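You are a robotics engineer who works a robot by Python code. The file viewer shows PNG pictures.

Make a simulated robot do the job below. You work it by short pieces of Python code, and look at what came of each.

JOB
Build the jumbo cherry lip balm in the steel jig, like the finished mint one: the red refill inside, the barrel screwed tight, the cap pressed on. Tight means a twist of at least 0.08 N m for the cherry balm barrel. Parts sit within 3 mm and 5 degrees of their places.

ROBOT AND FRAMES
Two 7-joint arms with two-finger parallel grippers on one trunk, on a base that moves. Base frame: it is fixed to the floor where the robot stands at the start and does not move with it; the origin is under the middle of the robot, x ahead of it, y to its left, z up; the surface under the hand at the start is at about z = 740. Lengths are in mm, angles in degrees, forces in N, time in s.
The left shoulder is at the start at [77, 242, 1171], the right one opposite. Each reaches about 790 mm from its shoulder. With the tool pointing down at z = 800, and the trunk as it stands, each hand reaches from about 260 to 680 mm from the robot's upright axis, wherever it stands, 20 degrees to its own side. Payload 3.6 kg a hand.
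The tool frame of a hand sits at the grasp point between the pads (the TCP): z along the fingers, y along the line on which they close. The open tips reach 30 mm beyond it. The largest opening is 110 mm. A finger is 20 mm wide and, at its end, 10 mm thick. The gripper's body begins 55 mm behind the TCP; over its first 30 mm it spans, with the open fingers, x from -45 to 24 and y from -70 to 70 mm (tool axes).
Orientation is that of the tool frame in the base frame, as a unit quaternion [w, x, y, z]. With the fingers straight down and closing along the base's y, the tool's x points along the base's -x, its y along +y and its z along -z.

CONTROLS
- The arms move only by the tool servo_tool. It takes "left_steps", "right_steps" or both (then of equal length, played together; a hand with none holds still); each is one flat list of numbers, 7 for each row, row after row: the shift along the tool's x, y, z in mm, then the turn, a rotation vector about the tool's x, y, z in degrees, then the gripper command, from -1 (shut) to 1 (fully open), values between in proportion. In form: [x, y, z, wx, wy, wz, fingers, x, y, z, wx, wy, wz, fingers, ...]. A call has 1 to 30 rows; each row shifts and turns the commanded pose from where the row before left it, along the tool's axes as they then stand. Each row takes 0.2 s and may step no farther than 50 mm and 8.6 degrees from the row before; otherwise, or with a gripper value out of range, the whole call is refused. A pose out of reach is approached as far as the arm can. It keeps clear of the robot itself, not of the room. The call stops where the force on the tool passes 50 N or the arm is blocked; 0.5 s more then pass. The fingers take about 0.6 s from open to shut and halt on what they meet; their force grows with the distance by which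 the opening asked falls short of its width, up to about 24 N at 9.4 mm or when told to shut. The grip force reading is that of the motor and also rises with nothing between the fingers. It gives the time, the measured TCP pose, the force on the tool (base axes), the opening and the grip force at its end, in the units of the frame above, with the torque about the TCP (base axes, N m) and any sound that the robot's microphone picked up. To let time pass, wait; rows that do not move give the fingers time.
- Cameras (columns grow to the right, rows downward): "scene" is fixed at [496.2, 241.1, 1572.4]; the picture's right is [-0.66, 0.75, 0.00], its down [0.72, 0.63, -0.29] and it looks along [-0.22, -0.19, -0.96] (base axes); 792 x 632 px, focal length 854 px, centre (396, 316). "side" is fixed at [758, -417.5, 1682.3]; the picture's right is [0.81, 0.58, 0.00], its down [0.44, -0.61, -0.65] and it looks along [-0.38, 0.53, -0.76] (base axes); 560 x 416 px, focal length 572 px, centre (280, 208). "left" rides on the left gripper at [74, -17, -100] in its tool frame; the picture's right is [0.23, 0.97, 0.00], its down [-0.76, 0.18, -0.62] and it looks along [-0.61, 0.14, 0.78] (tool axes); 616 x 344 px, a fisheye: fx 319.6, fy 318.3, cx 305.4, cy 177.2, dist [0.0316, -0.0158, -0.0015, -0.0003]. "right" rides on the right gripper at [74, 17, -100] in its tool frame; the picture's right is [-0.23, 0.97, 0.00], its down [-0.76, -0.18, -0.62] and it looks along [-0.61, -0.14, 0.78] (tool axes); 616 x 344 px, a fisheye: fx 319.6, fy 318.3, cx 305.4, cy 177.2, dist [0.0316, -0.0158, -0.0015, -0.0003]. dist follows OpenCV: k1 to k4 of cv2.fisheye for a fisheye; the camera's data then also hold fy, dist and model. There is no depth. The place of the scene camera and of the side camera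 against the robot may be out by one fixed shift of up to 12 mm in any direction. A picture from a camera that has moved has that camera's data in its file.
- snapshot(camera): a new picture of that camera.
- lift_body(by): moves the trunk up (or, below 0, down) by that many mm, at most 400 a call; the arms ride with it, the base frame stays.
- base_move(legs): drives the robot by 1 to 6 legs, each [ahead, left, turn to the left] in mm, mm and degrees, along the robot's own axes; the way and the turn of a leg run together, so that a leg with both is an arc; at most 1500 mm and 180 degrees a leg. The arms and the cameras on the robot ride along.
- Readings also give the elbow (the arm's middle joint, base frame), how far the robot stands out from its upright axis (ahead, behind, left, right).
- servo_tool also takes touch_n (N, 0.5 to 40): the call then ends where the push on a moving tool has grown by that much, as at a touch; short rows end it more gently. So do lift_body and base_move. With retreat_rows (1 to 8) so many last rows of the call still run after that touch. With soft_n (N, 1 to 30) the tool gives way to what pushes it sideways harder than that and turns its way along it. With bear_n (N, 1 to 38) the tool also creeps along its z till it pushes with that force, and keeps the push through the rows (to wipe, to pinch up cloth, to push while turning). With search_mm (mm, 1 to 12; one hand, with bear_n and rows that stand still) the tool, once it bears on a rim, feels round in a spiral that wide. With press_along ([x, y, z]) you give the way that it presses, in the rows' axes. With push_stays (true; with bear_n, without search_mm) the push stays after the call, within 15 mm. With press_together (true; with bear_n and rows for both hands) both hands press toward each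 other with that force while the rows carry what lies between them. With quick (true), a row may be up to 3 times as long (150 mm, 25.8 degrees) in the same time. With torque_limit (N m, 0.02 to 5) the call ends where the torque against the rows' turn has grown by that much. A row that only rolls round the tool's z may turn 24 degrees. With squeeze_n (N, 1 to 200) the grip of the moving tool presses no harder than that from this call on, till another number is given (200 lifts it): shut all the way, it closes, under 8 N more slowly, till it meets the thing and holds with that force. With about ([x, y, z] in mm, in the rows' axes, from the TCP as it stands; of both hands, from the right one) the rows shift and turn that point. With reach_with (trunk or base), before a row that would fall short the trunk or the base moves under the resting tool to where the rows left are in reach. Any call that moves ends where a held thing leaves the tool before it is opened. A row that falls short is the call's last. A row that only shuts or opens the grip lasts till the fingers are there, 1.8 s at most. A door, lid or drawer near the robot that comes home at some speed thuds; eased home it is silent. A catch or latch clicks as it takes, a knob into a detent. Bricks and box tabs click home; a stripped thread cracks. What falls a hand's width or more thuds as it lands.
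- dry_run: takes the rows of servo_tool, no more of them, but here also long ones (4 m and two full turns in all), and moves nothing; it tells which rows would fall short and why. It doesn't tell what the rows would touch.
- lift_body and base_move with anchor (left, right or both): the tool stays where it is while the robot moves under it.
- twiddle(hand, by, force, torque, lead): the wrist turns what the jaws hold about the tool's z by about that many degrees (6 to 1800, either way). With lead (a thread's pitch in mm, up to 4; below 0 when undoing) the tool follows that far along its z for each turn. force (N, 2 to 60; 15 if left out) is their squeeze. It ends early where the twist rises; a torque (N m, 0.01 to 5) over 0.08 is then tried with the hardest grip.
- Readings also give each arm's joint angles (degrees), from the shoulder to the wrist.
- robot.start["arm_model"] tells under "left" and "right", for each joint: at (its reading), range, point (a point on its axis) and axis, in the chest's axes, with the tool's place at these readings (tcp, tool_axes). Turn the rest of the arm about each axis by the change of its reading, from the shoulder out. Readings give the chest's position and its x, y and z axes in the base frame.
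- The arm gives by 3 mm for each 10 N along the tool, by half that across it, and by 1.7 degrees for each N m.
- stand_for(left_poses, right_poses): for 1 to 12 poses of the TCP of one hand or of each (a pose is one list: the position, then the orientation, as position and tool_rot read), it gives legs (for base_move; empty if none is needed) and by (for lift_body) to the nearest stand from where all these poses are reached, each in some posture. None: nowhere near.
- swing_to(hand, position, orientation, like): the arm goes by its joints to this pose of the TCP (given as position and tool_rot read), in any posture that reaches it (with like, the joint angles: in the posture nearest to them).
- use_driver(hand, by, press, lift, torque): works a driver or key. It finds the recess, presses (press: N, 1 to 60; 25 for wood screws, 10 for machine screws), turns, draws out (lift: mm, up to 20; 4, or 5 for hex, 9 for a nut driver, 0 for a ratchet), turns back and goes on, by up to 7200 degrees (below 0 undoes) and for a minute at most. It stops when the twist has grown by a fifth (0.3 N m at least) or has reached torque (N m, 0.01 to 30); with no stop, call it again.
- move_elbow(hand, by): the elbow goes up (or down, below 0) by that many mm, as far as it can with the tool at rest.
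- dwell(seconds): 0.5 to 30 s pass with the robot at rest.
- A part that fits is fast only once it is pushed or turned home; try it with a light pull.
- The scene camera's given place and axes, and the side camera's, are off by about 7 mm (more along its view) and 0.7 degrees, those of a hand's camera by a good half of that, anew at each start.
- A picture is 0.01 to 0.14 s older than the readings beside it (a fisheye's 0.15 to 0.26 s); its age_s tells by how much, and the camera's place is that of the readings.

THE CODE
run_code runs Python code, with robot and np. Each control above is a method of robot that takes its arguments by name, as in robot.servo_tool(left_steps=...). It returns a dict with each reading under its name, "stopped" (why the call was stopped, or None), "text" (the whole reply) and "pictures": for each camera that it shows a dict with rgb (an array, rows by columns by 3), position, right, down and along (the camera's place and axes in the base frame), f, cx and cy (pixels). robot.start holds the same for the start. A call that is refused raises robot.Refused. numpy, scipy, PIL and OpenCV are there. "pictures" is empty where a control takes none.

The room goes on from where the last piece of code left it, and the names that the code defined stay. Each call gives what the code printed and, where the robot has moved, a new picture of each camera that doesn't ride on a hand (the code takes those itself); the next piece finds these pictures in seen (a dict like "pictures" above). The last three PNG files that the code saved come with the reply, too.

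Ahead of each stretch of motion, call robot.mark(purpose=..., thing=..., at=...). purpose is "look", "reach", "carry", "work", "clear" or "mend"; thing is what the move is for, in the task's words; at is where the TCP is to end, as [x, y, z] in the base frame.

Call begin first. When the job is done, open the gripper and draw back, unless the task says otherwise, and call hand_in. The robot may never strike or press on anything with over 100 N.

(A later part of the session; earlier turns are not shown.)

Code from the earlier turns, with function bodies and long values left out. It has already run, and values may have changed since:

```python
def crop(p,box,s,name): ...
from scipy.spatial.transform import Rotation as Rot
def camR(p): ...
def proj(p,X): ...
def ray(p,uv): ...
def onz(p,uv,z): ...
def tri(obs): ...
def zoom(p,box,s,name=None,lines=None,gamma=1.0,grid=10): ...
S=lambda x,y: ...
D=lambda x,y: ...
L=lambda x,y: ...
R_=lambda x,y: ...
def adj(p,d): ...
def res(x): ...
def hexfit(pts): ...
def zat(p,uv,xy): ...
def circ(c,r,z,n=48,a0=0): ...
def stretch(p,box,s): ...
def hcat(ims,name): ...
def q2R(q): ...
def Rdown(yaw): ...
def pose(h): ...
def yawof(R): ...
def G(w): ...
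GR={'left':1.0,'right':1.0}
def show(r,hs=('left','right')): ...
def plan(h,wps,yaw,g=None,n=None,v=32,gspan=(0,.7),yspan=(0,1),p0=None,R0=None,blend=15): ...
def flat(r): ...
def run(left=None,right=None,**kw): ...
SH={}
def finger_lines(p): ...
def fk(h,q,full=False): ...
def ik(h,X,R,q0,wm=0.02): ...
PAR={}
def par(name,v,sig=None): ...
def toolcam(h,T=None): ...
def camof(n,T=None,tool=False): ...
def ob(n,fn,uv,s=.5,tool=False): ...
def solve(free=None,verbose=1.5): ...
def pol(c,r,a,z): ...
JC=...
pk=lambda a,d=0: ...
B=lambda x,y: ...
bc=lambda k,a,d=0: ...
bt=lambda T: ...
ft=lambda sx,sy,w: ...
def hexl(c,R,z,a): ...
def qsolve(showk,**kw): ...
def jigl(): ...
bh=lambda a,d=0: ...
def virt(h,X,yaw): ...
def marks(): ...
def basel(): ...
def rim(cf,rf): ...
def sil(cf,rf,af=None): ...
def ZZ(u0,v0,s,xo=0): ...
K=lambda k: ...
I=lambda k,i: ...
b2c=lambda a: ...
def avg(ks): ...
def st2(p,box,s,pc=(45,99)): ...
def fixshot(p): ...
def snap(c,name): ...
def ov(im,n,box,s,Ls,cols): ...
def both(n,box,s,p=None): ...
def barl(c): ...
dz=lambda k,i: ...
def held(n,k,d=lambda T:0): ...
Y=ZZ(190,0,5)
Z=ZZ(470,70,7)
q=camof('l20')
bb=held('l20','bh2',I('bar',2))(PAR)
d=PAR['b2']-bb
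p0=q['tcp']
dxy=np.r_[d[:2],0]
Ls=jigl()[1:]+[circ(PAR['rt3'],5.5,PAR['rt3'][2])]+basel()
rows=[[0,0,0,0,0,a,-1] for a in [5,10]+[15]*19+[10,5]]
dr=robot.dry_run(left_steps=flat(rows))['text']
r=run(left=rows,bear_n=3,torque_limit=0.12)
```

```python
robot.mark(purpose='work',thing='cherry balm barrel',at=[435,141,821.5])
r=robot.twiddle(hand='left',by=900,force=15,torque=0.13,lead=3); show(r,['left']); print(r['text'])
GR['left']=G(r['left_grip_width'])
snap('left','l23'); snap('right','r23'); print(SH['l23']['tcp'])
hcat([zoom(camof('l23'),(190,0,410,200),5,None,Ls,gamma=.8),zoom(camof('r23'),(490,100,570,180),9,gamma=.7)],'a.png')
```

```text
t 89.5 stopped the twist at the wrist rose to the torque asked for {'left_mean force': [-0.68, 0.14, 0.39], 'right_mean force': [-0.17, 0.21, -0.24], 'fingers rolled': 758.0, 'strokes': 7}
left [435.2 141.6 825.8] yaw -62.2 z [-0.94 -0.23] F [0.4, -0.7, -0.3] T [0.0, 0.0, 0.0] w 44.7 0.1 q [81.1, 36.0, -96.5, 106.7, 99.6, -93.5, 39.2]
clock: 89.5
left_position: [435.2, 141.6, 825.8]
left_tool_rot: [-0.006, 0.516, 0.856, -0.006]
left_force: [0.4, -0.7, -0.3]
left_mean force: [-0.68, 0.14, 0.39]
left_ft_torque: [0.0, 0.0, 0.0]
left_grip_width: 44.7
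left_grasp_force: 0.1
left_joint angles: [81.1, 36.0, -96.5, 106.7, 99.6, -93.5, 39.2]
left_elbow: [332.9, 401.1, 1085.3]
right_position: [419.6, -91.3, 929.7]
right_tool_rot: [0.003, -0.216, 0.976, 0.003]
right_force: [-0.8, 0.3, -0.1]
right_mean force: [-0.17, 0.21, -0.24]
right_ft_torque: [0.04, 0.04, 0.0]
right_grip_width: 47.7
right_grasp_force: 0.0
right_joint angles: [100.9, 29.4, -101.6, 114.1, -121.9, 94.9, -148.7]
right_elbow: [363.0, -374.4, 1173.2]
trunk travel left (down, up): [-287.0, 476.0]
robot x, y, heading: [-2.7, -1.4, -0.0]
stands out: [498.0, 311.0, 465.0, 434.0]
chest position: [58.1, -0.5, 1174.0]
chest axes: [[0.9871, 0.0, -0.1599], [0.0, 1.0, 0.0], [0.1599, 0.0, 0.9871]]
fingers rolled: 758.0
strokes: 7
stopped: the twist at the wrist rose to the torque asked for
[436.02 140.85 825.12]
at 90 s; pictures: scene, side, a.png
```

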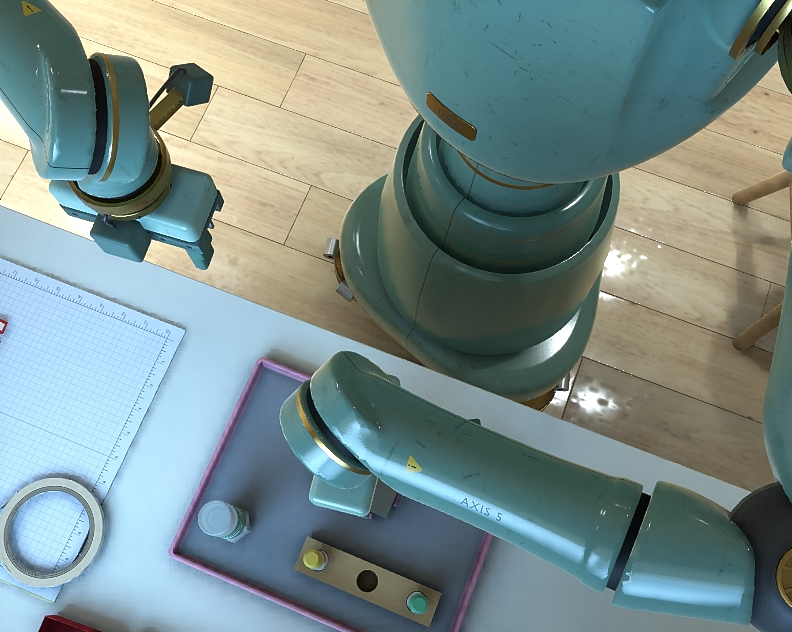

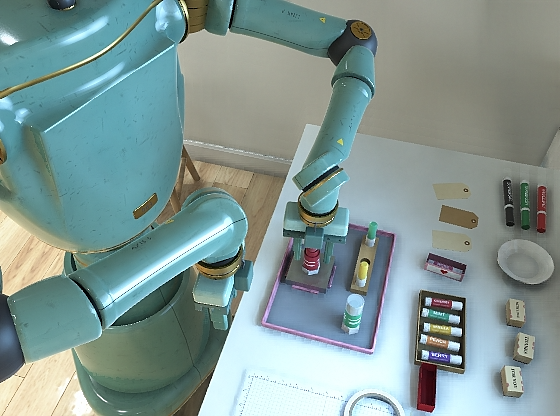

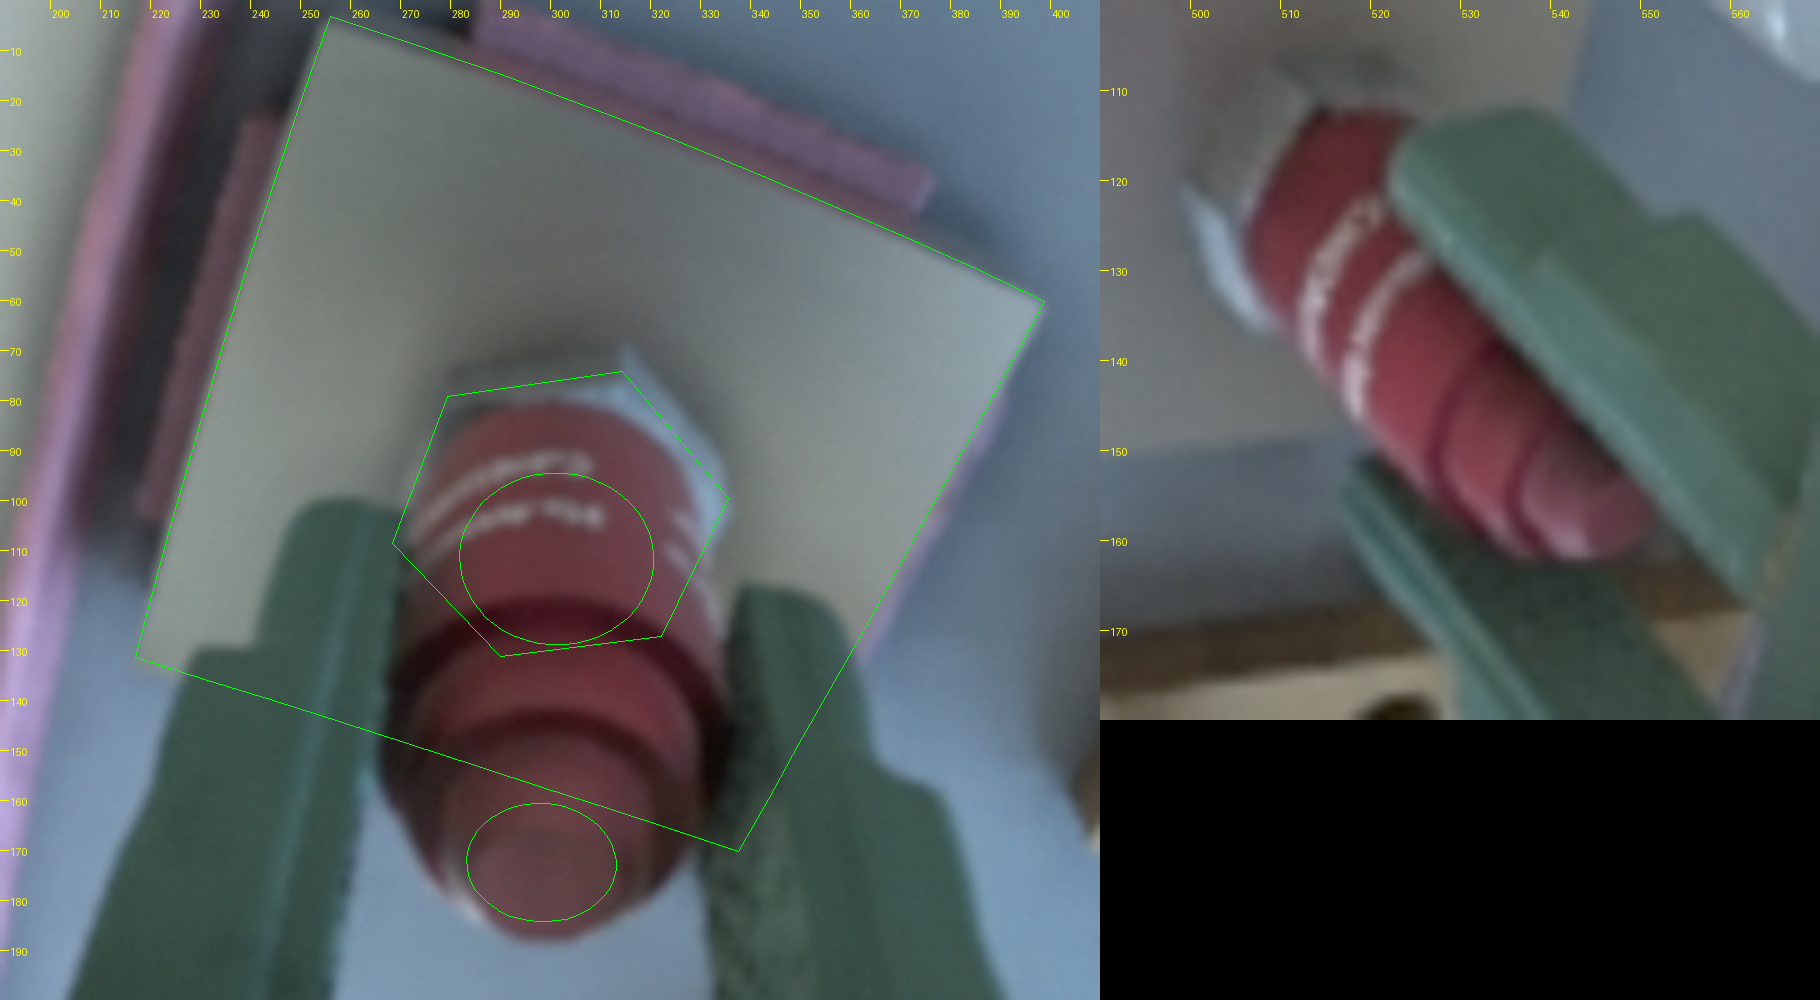

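```python
snap('side','d23')
b=PAR['b2']; zt=b[2]-PAR['b1'][5]
Ls2=[circ(b,14.7,zt),circ(b,14.7,zt+42.1),circ(b,8,zt+51.8),hexl(b,18,zt,PAR['jig'][3]-30),hexl(b,18,PAR['jig'][2],PAR['jig'][3]-30)]+jigl()[1:]
hcat([zoom(camof('l23'),(250,55,355,200),7,None,Ls2,gamma=.7),zoom(camof('r23'),(490,100,570,180),9,None,Ls2,gamma=.7)],'a.png')
zoom(camof('d23'),(280,235,375,340),11,'b.png',gamma=.8)
```

```text
at 90 s; pictures: a.png, b.png
```

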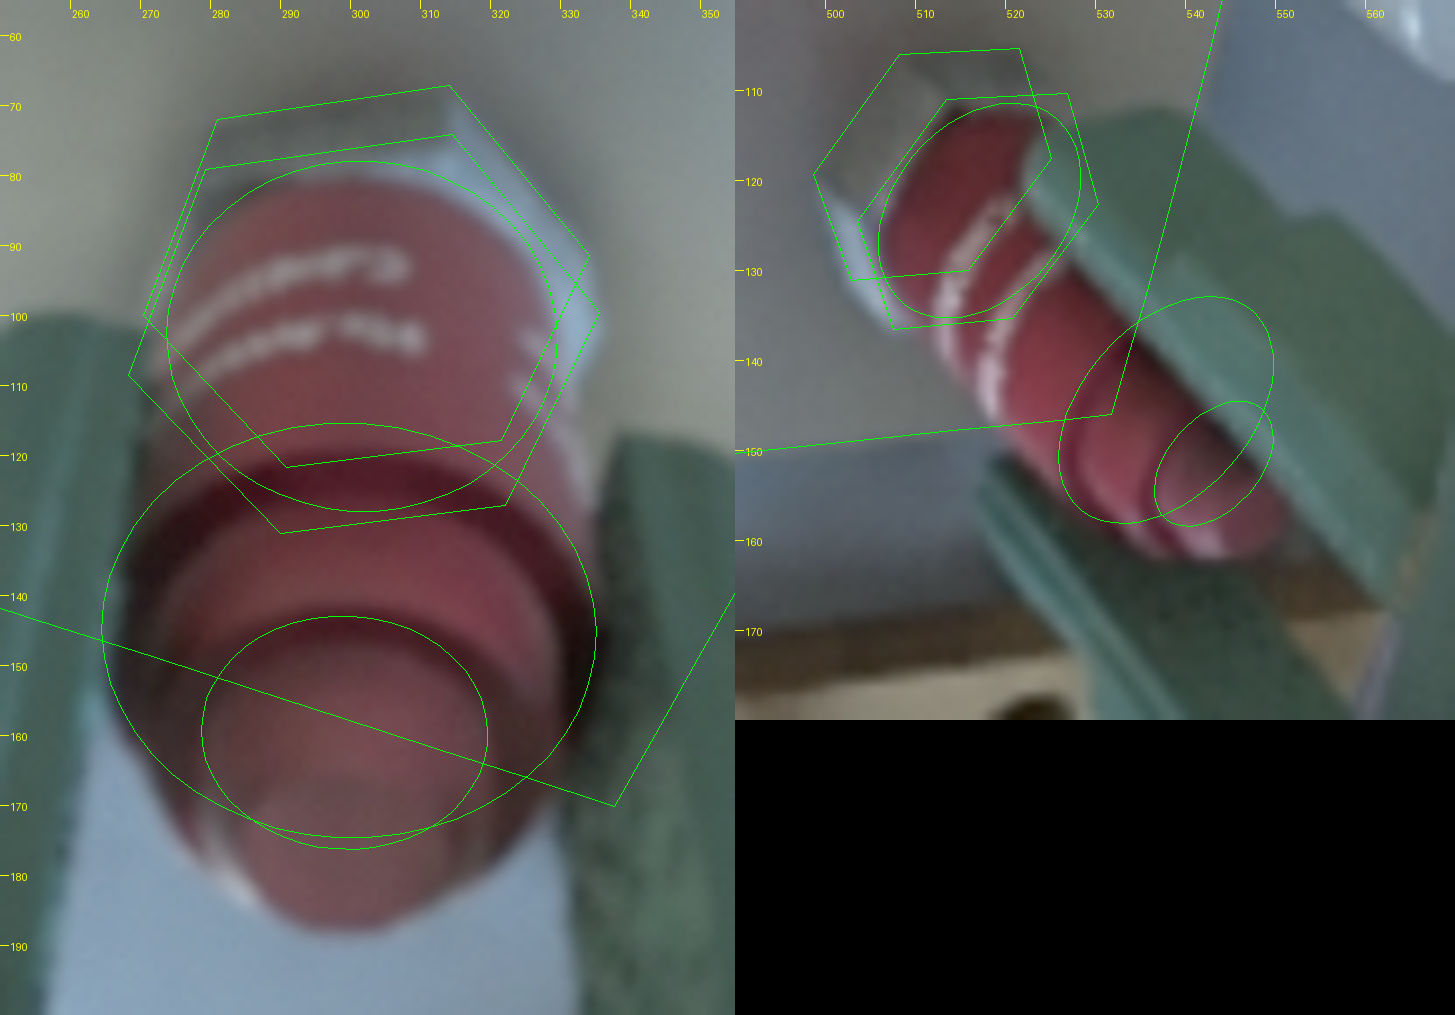

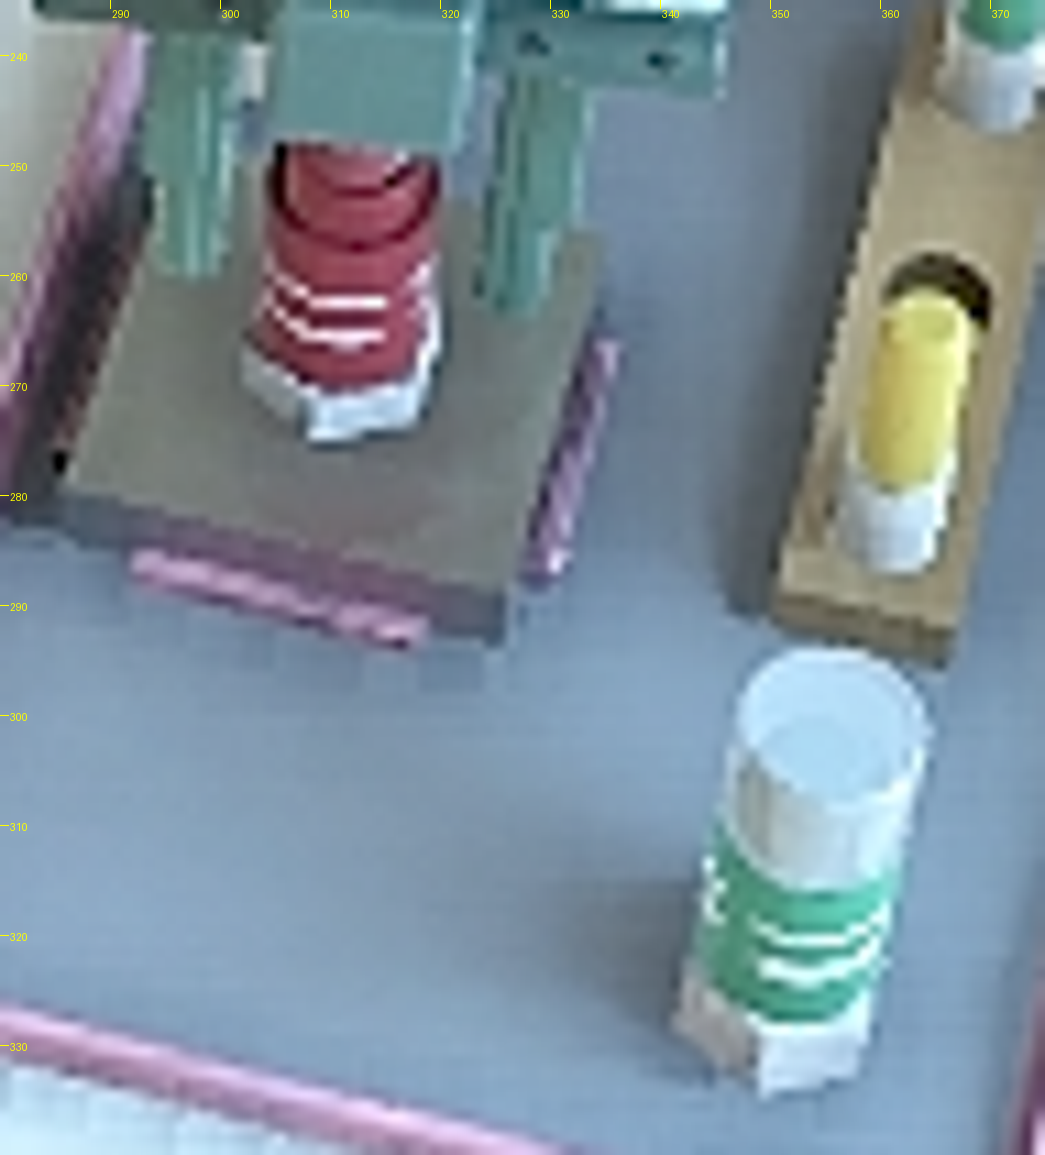

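```python
ct=PAR['captop']; print(ct,PAR['ztray'])
p0=SH['l23']['tcp']; R0=pose('left')[1]
GR['left']=G(44.7)
rows=plan('left',[[p0[0],p0[1],878],[ct[0],ct[1],878],[ct[0],ct[1],812]],-12,G(41),blend=20,v=22,yspan=(.15,.85),gspan=(.4,.45),p0=p0,R0=R0)
dr=robot.dry_run(left_steps=flat(np.vstack([rows,[0,0,32,0,0,0,0]])))['text']; print(dr,len(rows)); assert 'every row' in dr
robot.mark(purpose='reach',thing='cap',at=[382,205,781.5])
r=run(left=rows)
snap('left','l24'); snap('right','r24'); snap('scene','s24'); snap('side','d24')
capl=lambda c:[circ(c,14.6,c[2]),circ(c,14.6,c[2]-26)]
zoom(camof('l24'),(90,10,400,250),5,'a.png',Ls2+capl(ct),gamma=.8)
hcat([zoom(camof('r24'),(490,100,570,180),10,None,Ls2,gamma=.7),zoom(camof('s24'),(330,430,400,500),10,None,None,gamma=.8)],'b.png')
```

```text
[382.05 205.22 769.46] [748.62]
every row is in reach 14
t 92.6 stopped None {"left joints allow a turn about the tool's z of": [260.0, -80.0]}
left [381.7 204.2 811.8] yaw -12.4 z [-0.09  0.24] F [0.6, -0.6, -1.1] T [0.0, 0.04, 0.01] w 41.5 0.1 q [80.6, 49.8, -102.5, 120.2, 91.2, -87.9, 88.6]
at 93 s; pictures: scene, side, a.png, b.png
```

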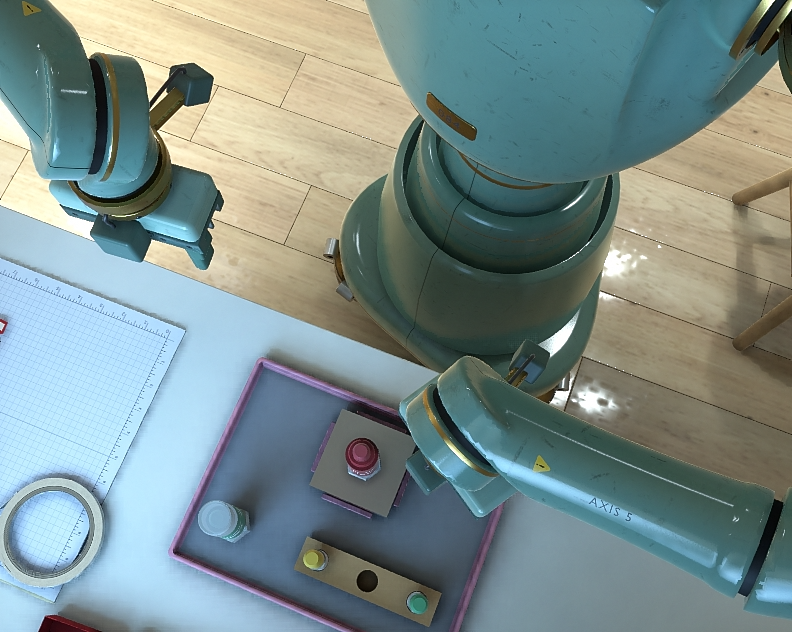

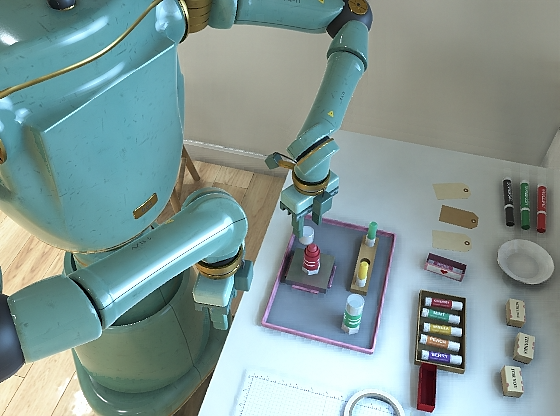

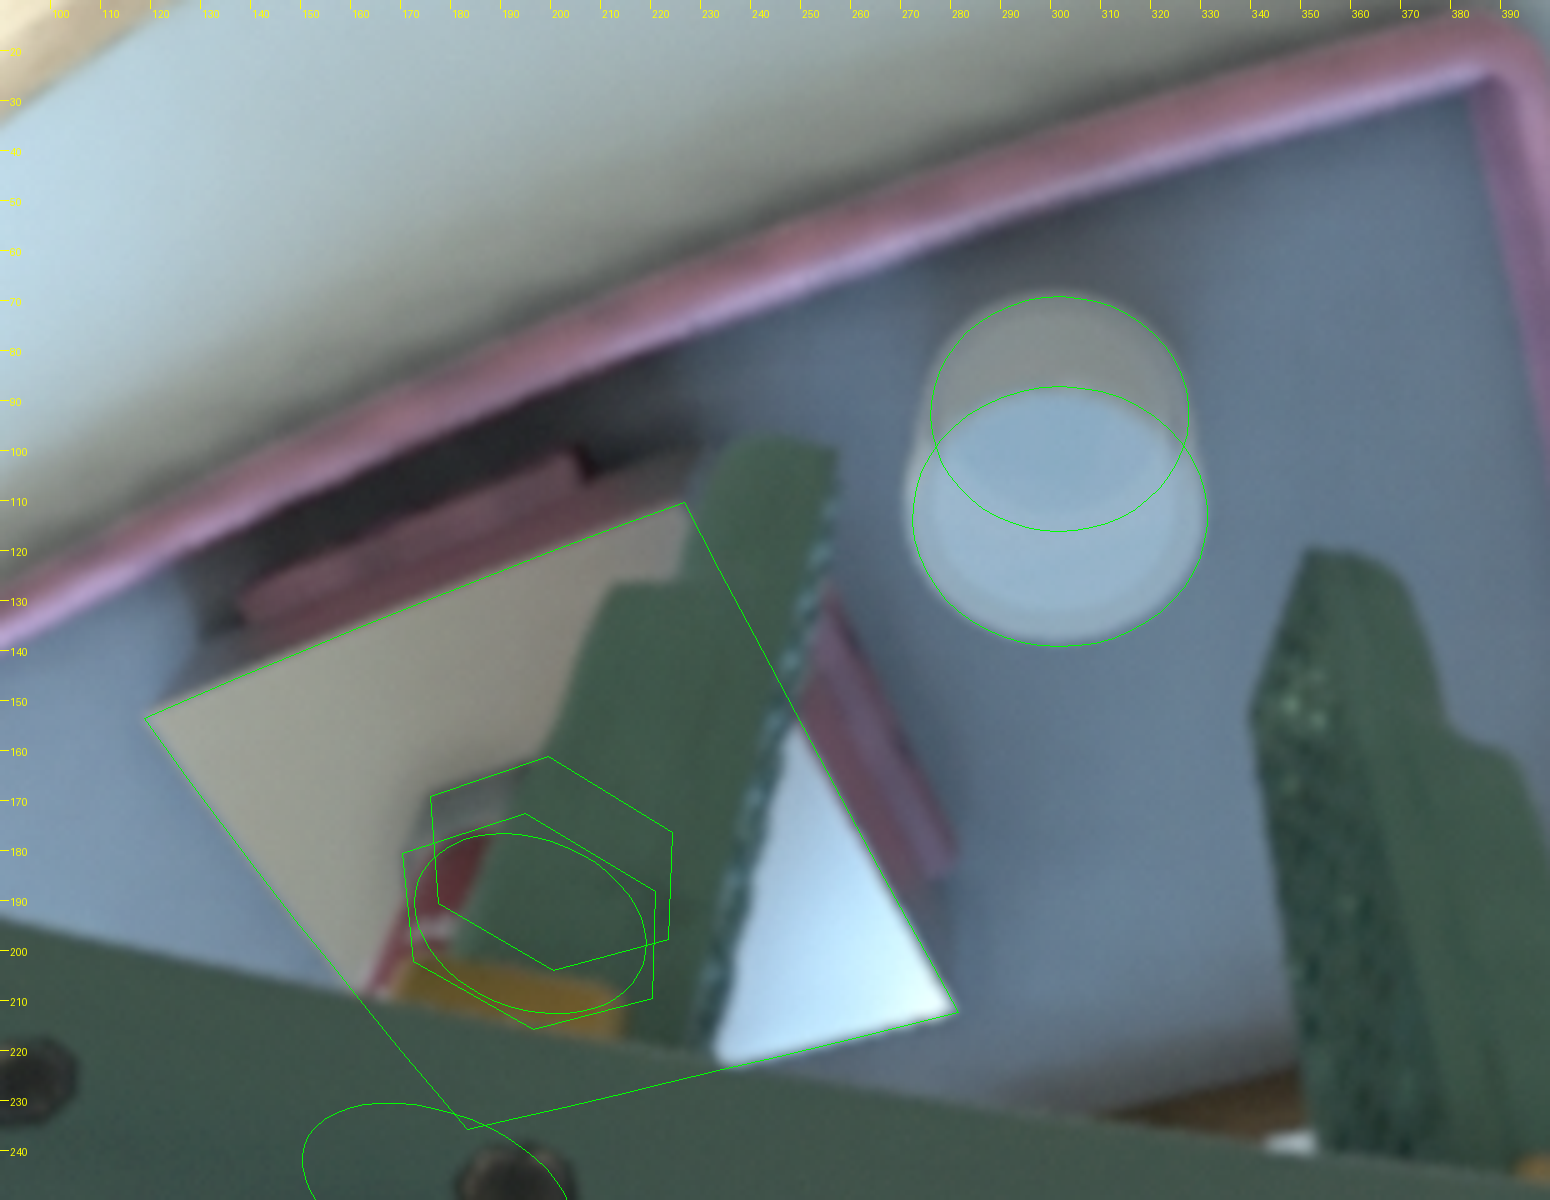

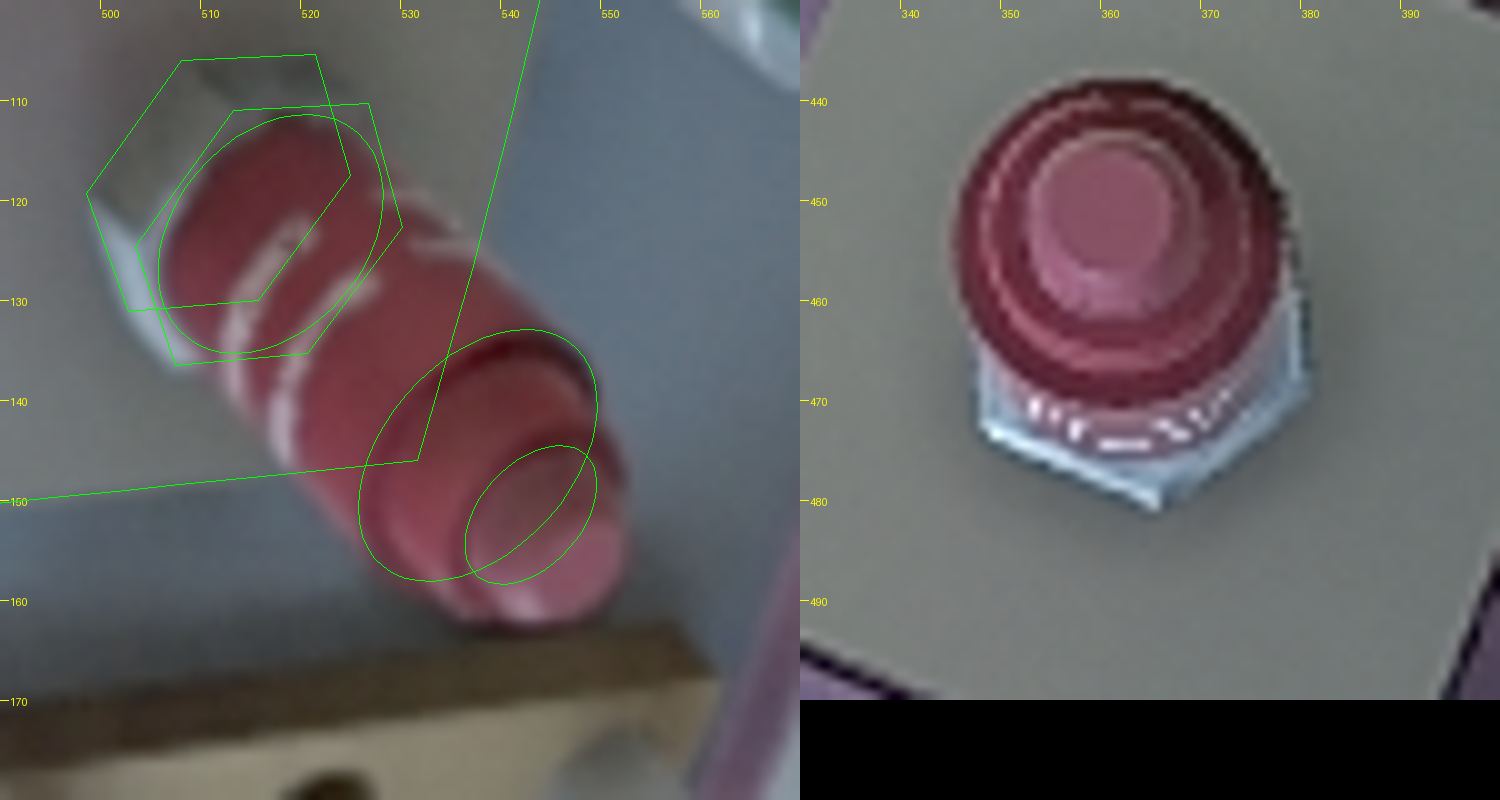

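```python
hcat([zoom(SH[k],(495,100,562,172),9,gamma=.7) for k in('r20','r21','r24')],'a.png')
hcat([zoom(SH['d24'],(296,238,328,280),20,gamma=.8,grid=5),zoom(SH['d24'],(336,290,370,338),20,gamma=.8,grid=5)],'b.png')
hcat([zoom(SH[k],(255,55,345,195),7,gamma=.7) for k in('l21','l22','l23')],'c.png')
```

```text
at 93 s; pictures: a.png, b.png, c.png
```

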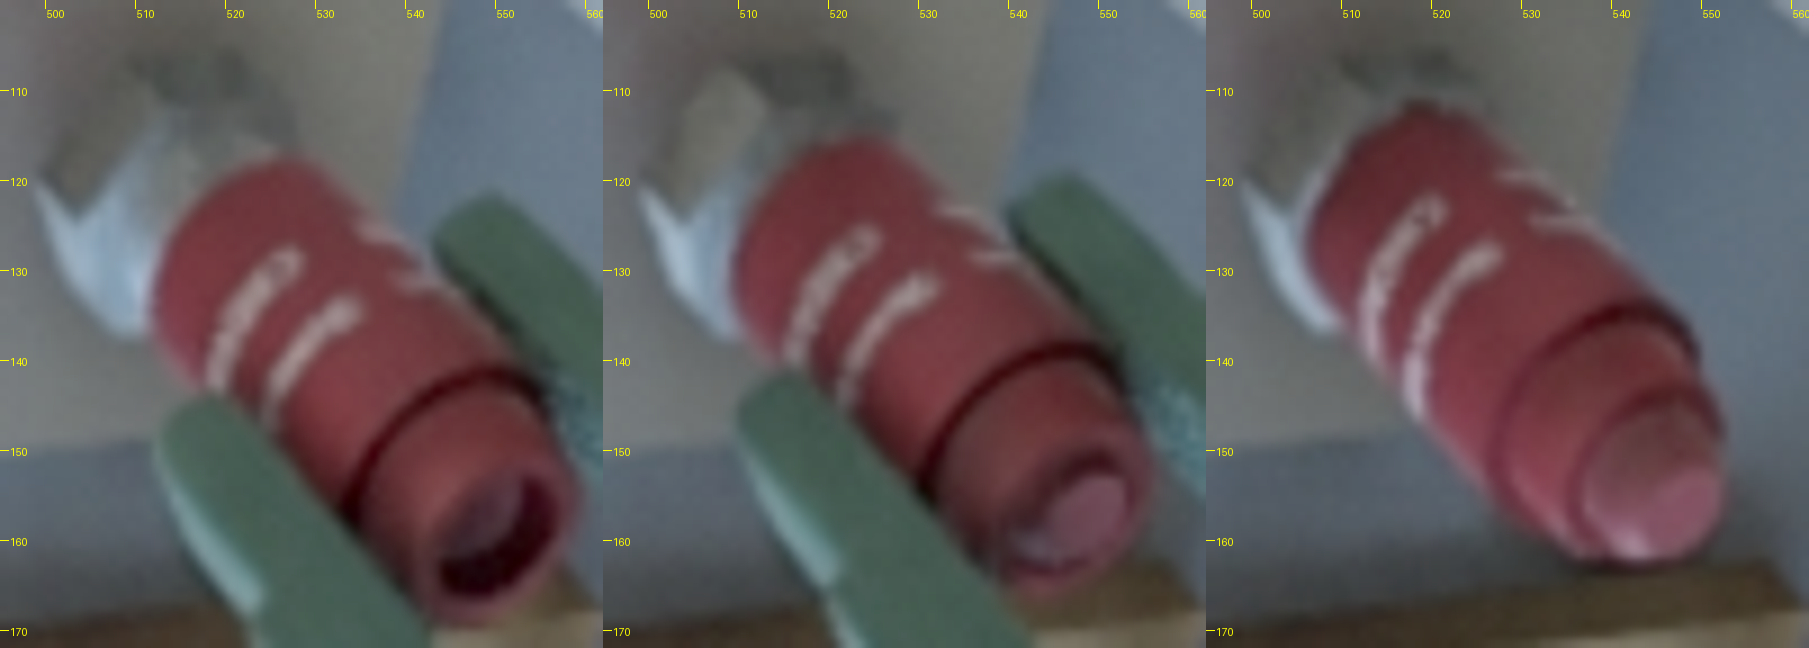

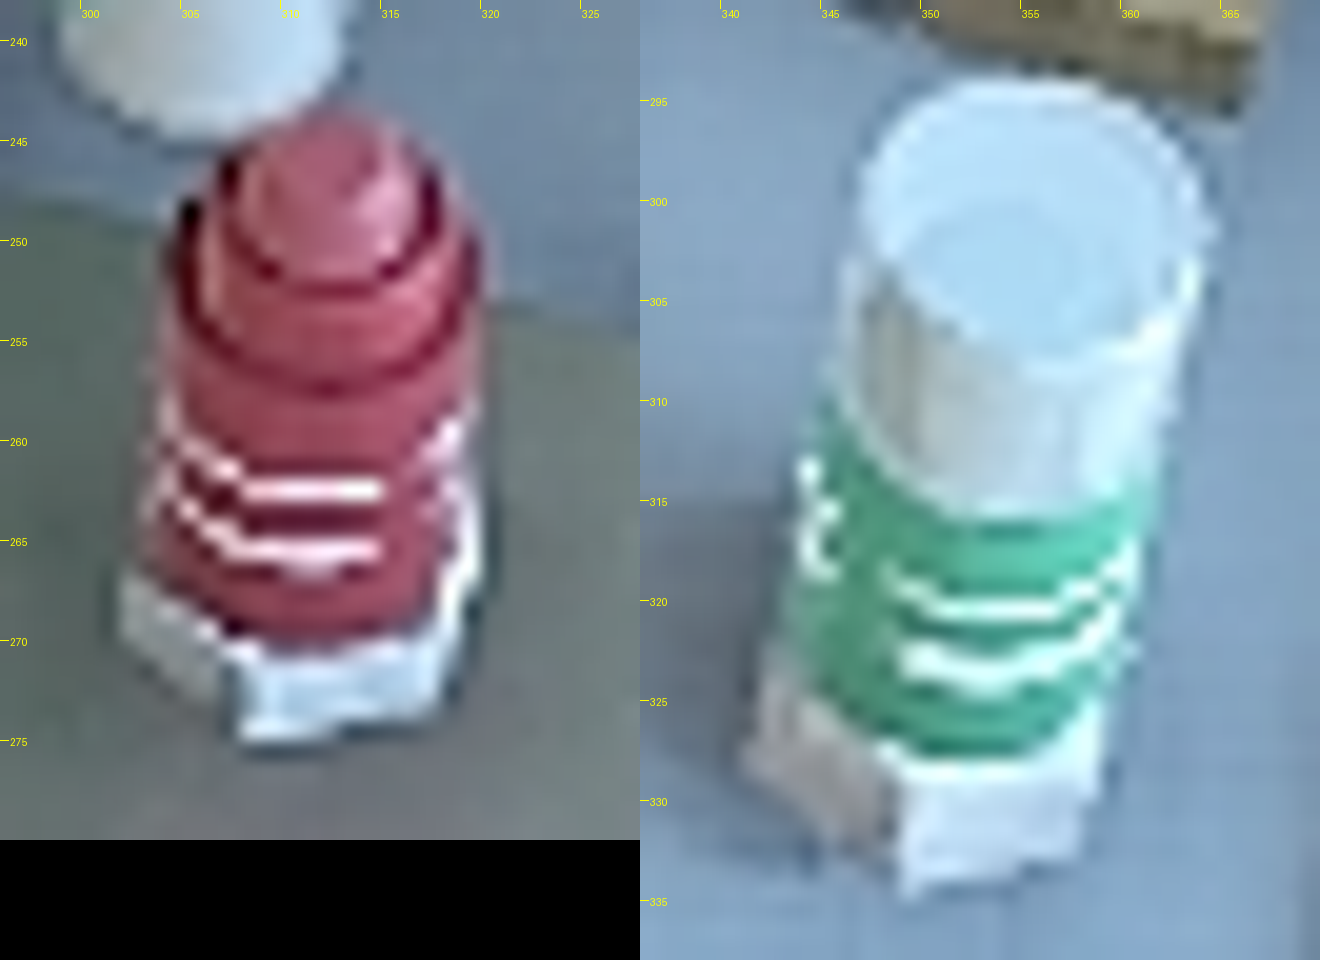

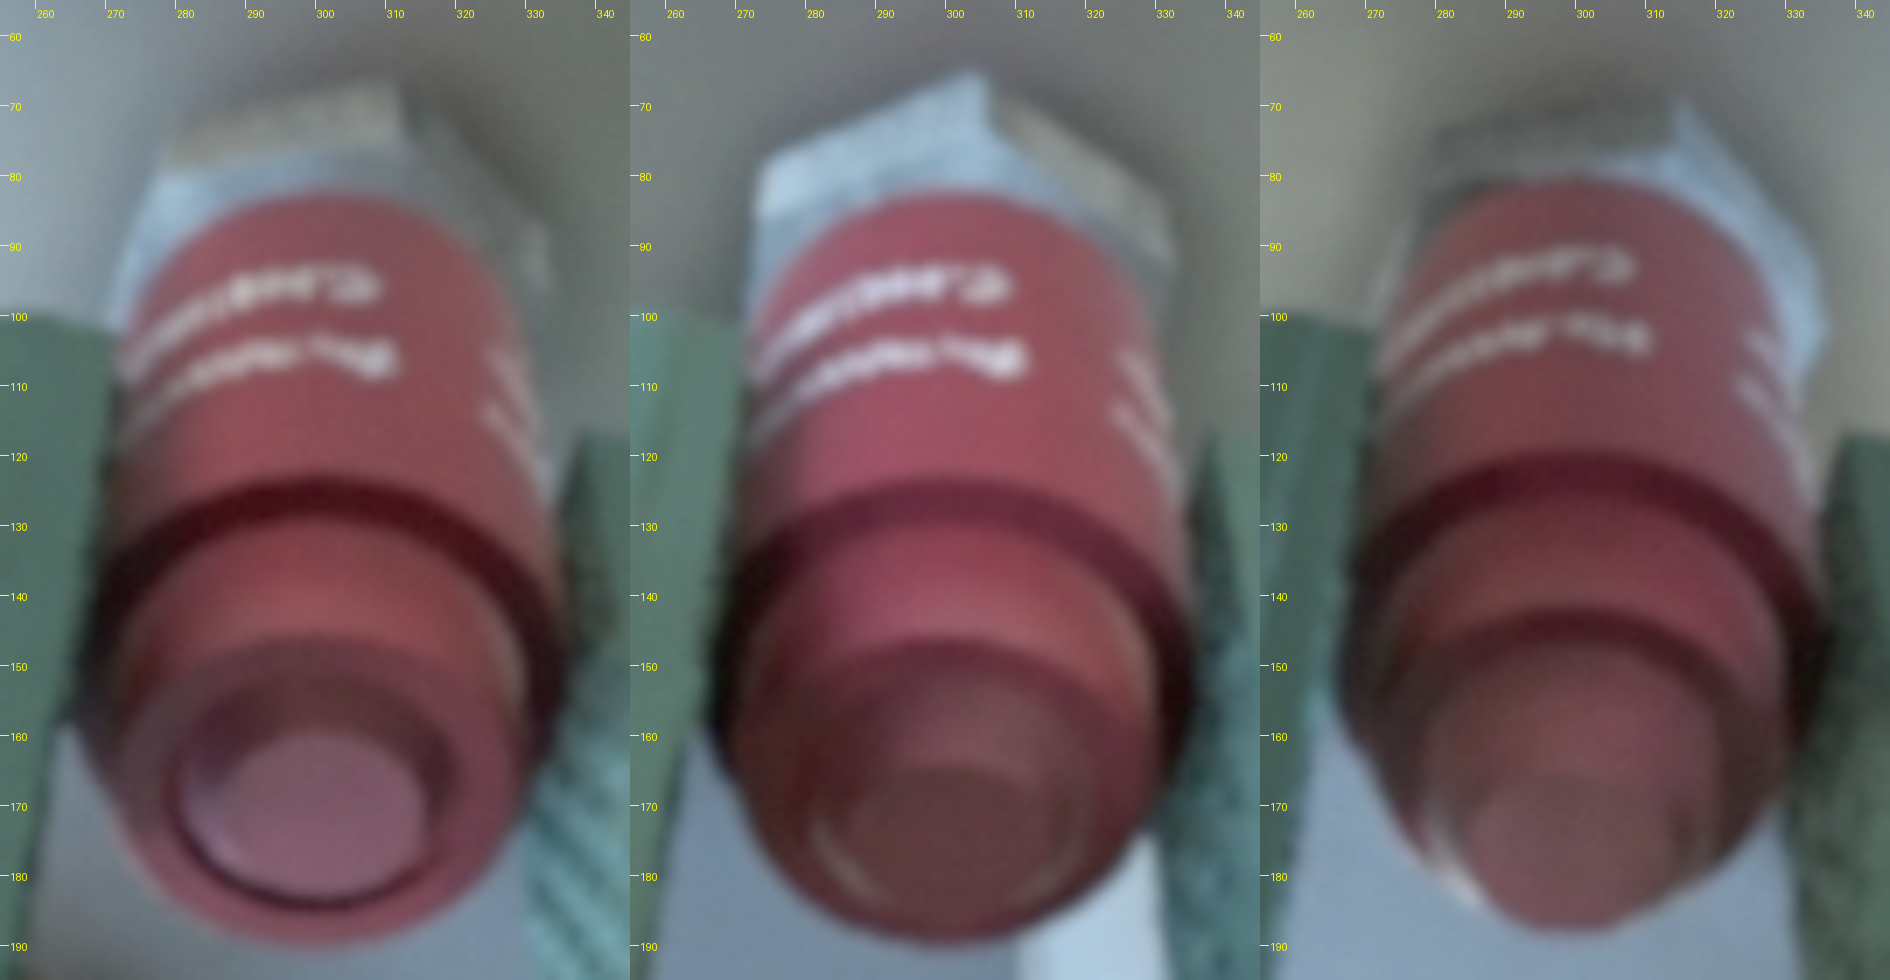

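```python
Z=ZZ(90,10,5)
par('caph',[26],[1.5])
for k,u in dict(jigA=(143,714),jigC=(957,1011)).items(): ob('l24',JC[k],Z(u),.6)
ob('l24',rim(K('captop'),I('capr',0)),Z((905,510),(935,592),(1000,638),(1060,646),(1130,630),(1185,582),(1208,510)),.4)
ob('l24',rim(lambda T:T['captop']-[0,0,T['caph'][0]],I('capr',0)),Z((935,360),(985,308),(1055,289),(1125,306),(1175,358)),.4)
Z=ZZ(490,100,10)
par('bt3',[435,141,823.5])
ob('r24',rim(dz('bt3',1),I('bar',0)),Z((372,500),(395,425),(455,362),(525,338),(580,358)),.5)
ob('r24',rim(dz('bt3',2),I('bar',0)),Z((163,270),(190,190),(250,133),(310,120)),.5)
Z=ZZ(470,70,7)
for k,u in dict(jigA=(113,110),jigB=(543,103),jigD=(38,570),captop=(730,193)).items(): ob('r24',JC[k],Z(u),.7)
Z=ZZ(330,430,10,800)
ob('s24',rim(dz('bt3',1),I('bar',0)),Z((950,243),(1000,122),(1118,77),(1238,124),(1286,243),(1120,410)),.4)
qsolve(['captop','capr','caph','d_l24','bt3','b2','bar'])
q=camof('l24'); ct=PAR['captop']; print(q['R'].inv().apply(ct-q['tcp']))
r=run(left=plan('left',[ct+[0,0,12.5]],-12,n=6,p0=q['tcp'],R0=q['R']),touch_n=6)
assert not r['stopped']
r=run(left=[[0,0,0,0,0,0,-1]],squeeze_n=200)
snap('left','l25'); q=camof('l25')
hcat([zoom(q,(190,40,400,220),5,None,capl(ct)+jigl()[1:]+finger_lines(q),gamma=.8),zoom(q,(255,60,350,190),8,gamma=.8)],'a.png')
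```

```text
cost 97.85009212443194 725
captop [381.93 204.93 769.72] +- [0.38 0.35 1.05]
b2 [435.14 141.07 781.14] +- [0.35 0.3  1.07]
bar [14.82  9.63 51.99 12.  ] +- [0.11 0.34 0.36 0.5 ]
capr [14.91] +- [0.15]
caph [26.55] +- [1.06]
d_l24 [ 0.34  0.12  0.06 -0.01 -0.01  0.02] +- [0.43 0.36 0.49 0.1  0.1  0.09]
bt3 [434.99 140.58 824.9 ] +- [0.4  0.37 1.11]
[ 0.69 -0.02 41.73]
t 94.3 stopped None {"left joints allow a turn about the tool's z of": [260.0, -80.0]}
left [381.2 204.1 781.8] yaw -11.8 z [ 0.19 -0.37] F [-0.3, -0.2, 0.3] T [0.03, -0.04, 0.0] w 41.5 0.1 q [76.6, 48.8, -102.8, 117.0, 86.2, -84.4, 87.2]
t 95.1 stopped None {'left_mean force': [-0.45, -0.1, 0.11], 'right_mean force': [0.18, -0.14, 0.27], "left joints allow a turn about the tool's z of": [260.0, -80.0]}
left [380.6 205.6 782.6] yaw -11.8 z [ 0.19 -0.37] F [0.2, 1.7, 0.5] T [0.04, 0.01, -0.02] w 29.0 23.4 q [76.5, 48.8, -102.8, 116.9, 86.1, -84.3, 87.0]
at 95 s; pictures: scene, side, a.png
```

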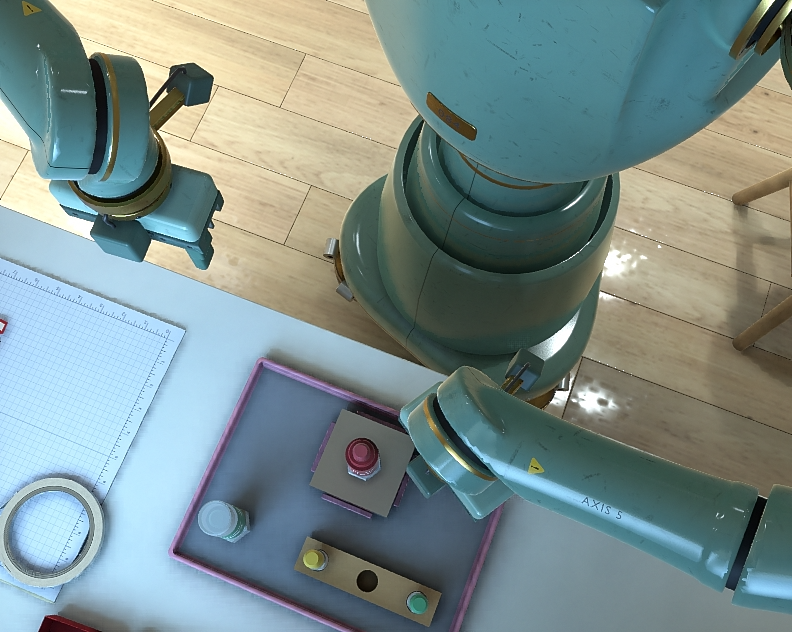

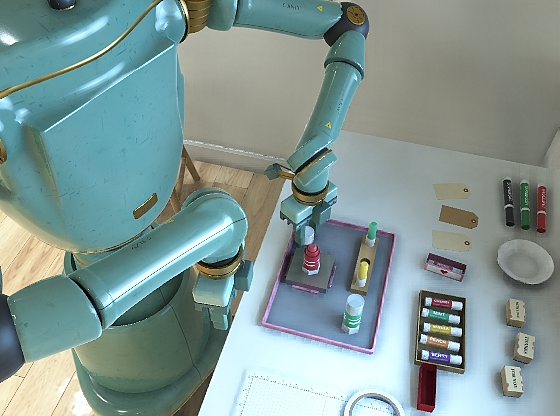

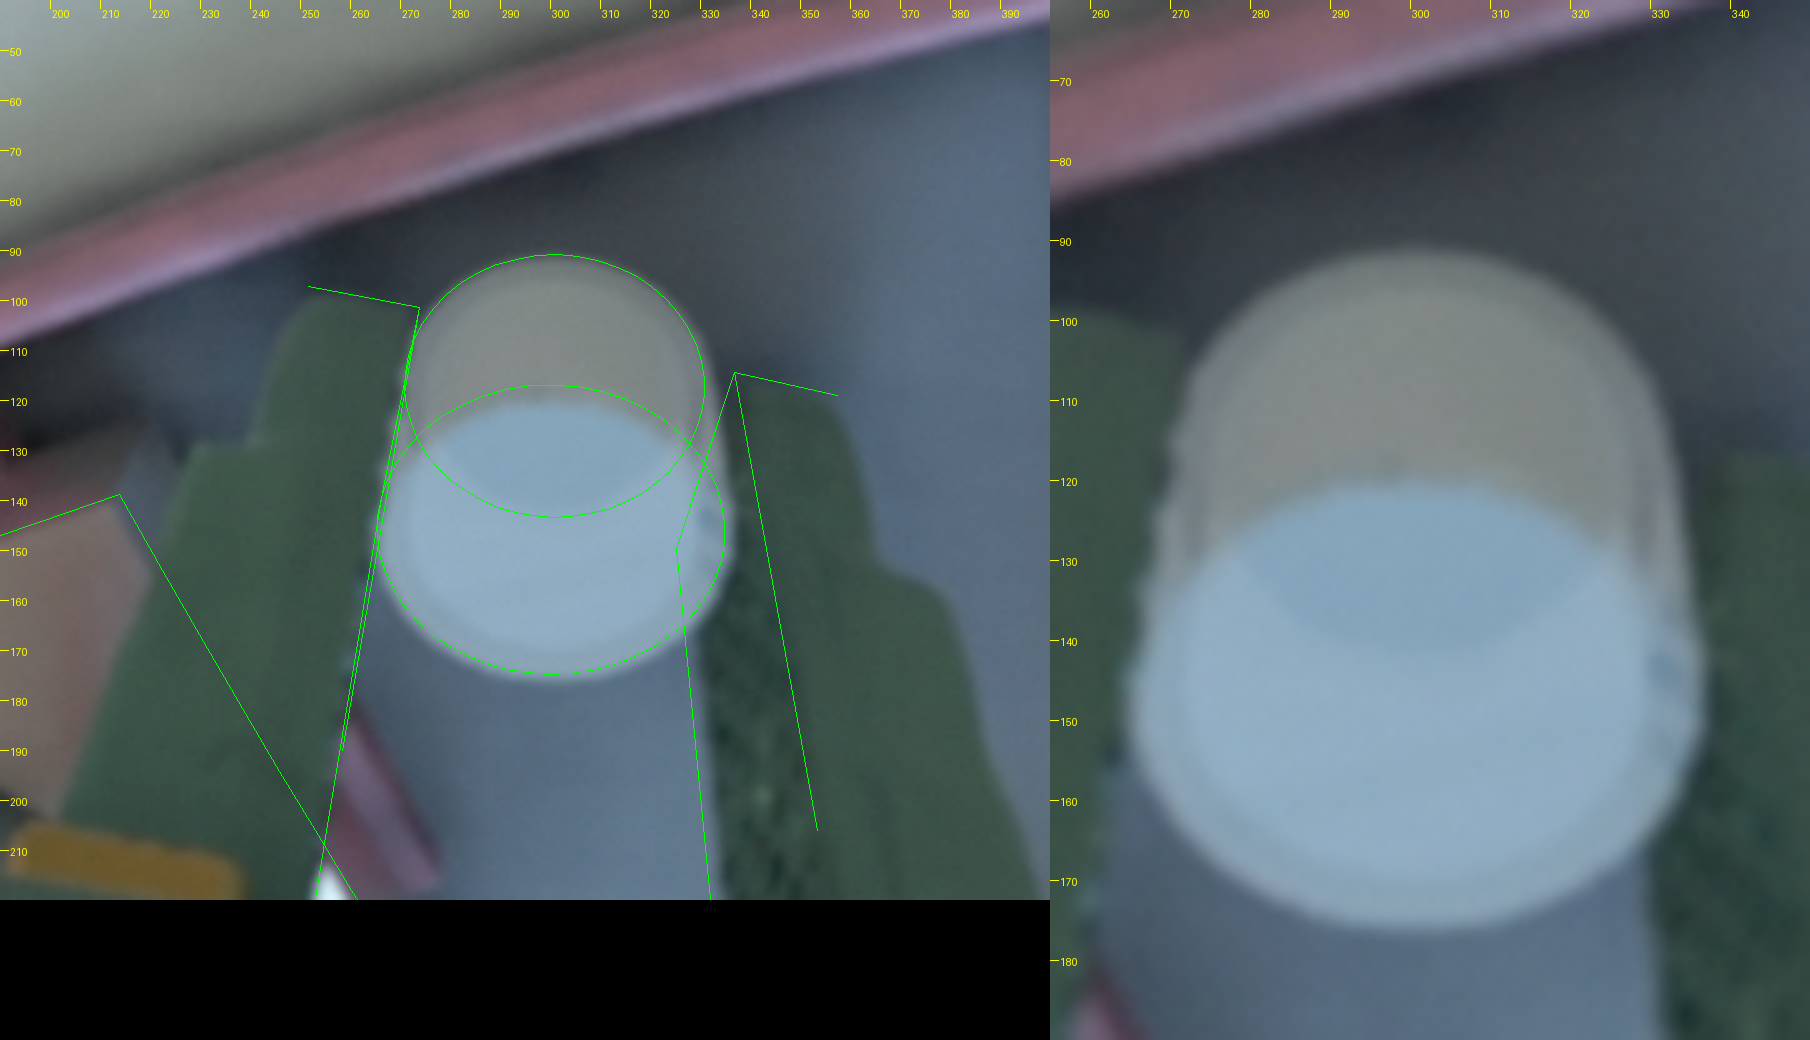

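```python
Z=ZZ(255,60,8,1050)
par('ch',[0,0,SH['l25']['tcp'][2]-PAR['captop'][2]],[2,.3,.6])
ob('l25',rim(K('ch'),I('capr',0)),Z((1126,700),(1175,820),(1280,905),(1410,933),(1550,908),(1660,825),(1706,700)),.4,True)
ob('l25',rim(lambda T:T['ch']+[0,0,T['caph'][0]],I('capr',0)),Z((1205,360),(1290,275),(1415,243),(1540,278),(1635,360)),.4,True)
qsolve(['ch','caph','capr'])
robot.mark(purpose='carry',thing='cap',at=[435,141,853])
p0=SH['l25']['tcp']; R0=pose('left')[1]; c=PAR['bt3']-Rdown(-12).apply(PAR['ch'])
r=run(left=plan('left',[[p0[0],p0[1],888],[c[0],c[1],888],[c[0],c[1],876]],-12,blend=26,v=22,p0=p0,R0=R0))
snap('left','l26'); snap('right','r26'); snap('side','d26')
hcat([zoom(camof('l26'),(200,0,400,200),5,None,Ls2,gamma=.8),zoom(camof('l26'),(260,35,345,135),10,gamma=.7)],'a.png')
hcat([zoom(camof('r26'),(470,70,616,220),6,None,None,gamma=.8),zoom(camof('d26'),(280,205,345,295),10,gamma=.8)],'b.png')
```

```text
cost 99.0976644843316 740
capr [14.96] +- [0.13]
caph [26.44] +- [0.86]
ch [-0.32  0.14 12.31] +- [0.56 0.19 0.56]
t 98.0 stopped None {"left joints allow a turn about the tool's z of": [270.0, -80.0]}
left [434.5 139.5 876.8] yaw -11.8 z [0. 0.] F [-0.5, 0.1, -0.5] T [0.01, -0.02, 0.0] w 29.0 23.8 q [90.1, 37.1, -98.8, 111.8, 106.5, -95.3, 93.2]
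at 98 s; pictures: scene, side, a.png, b.png
```

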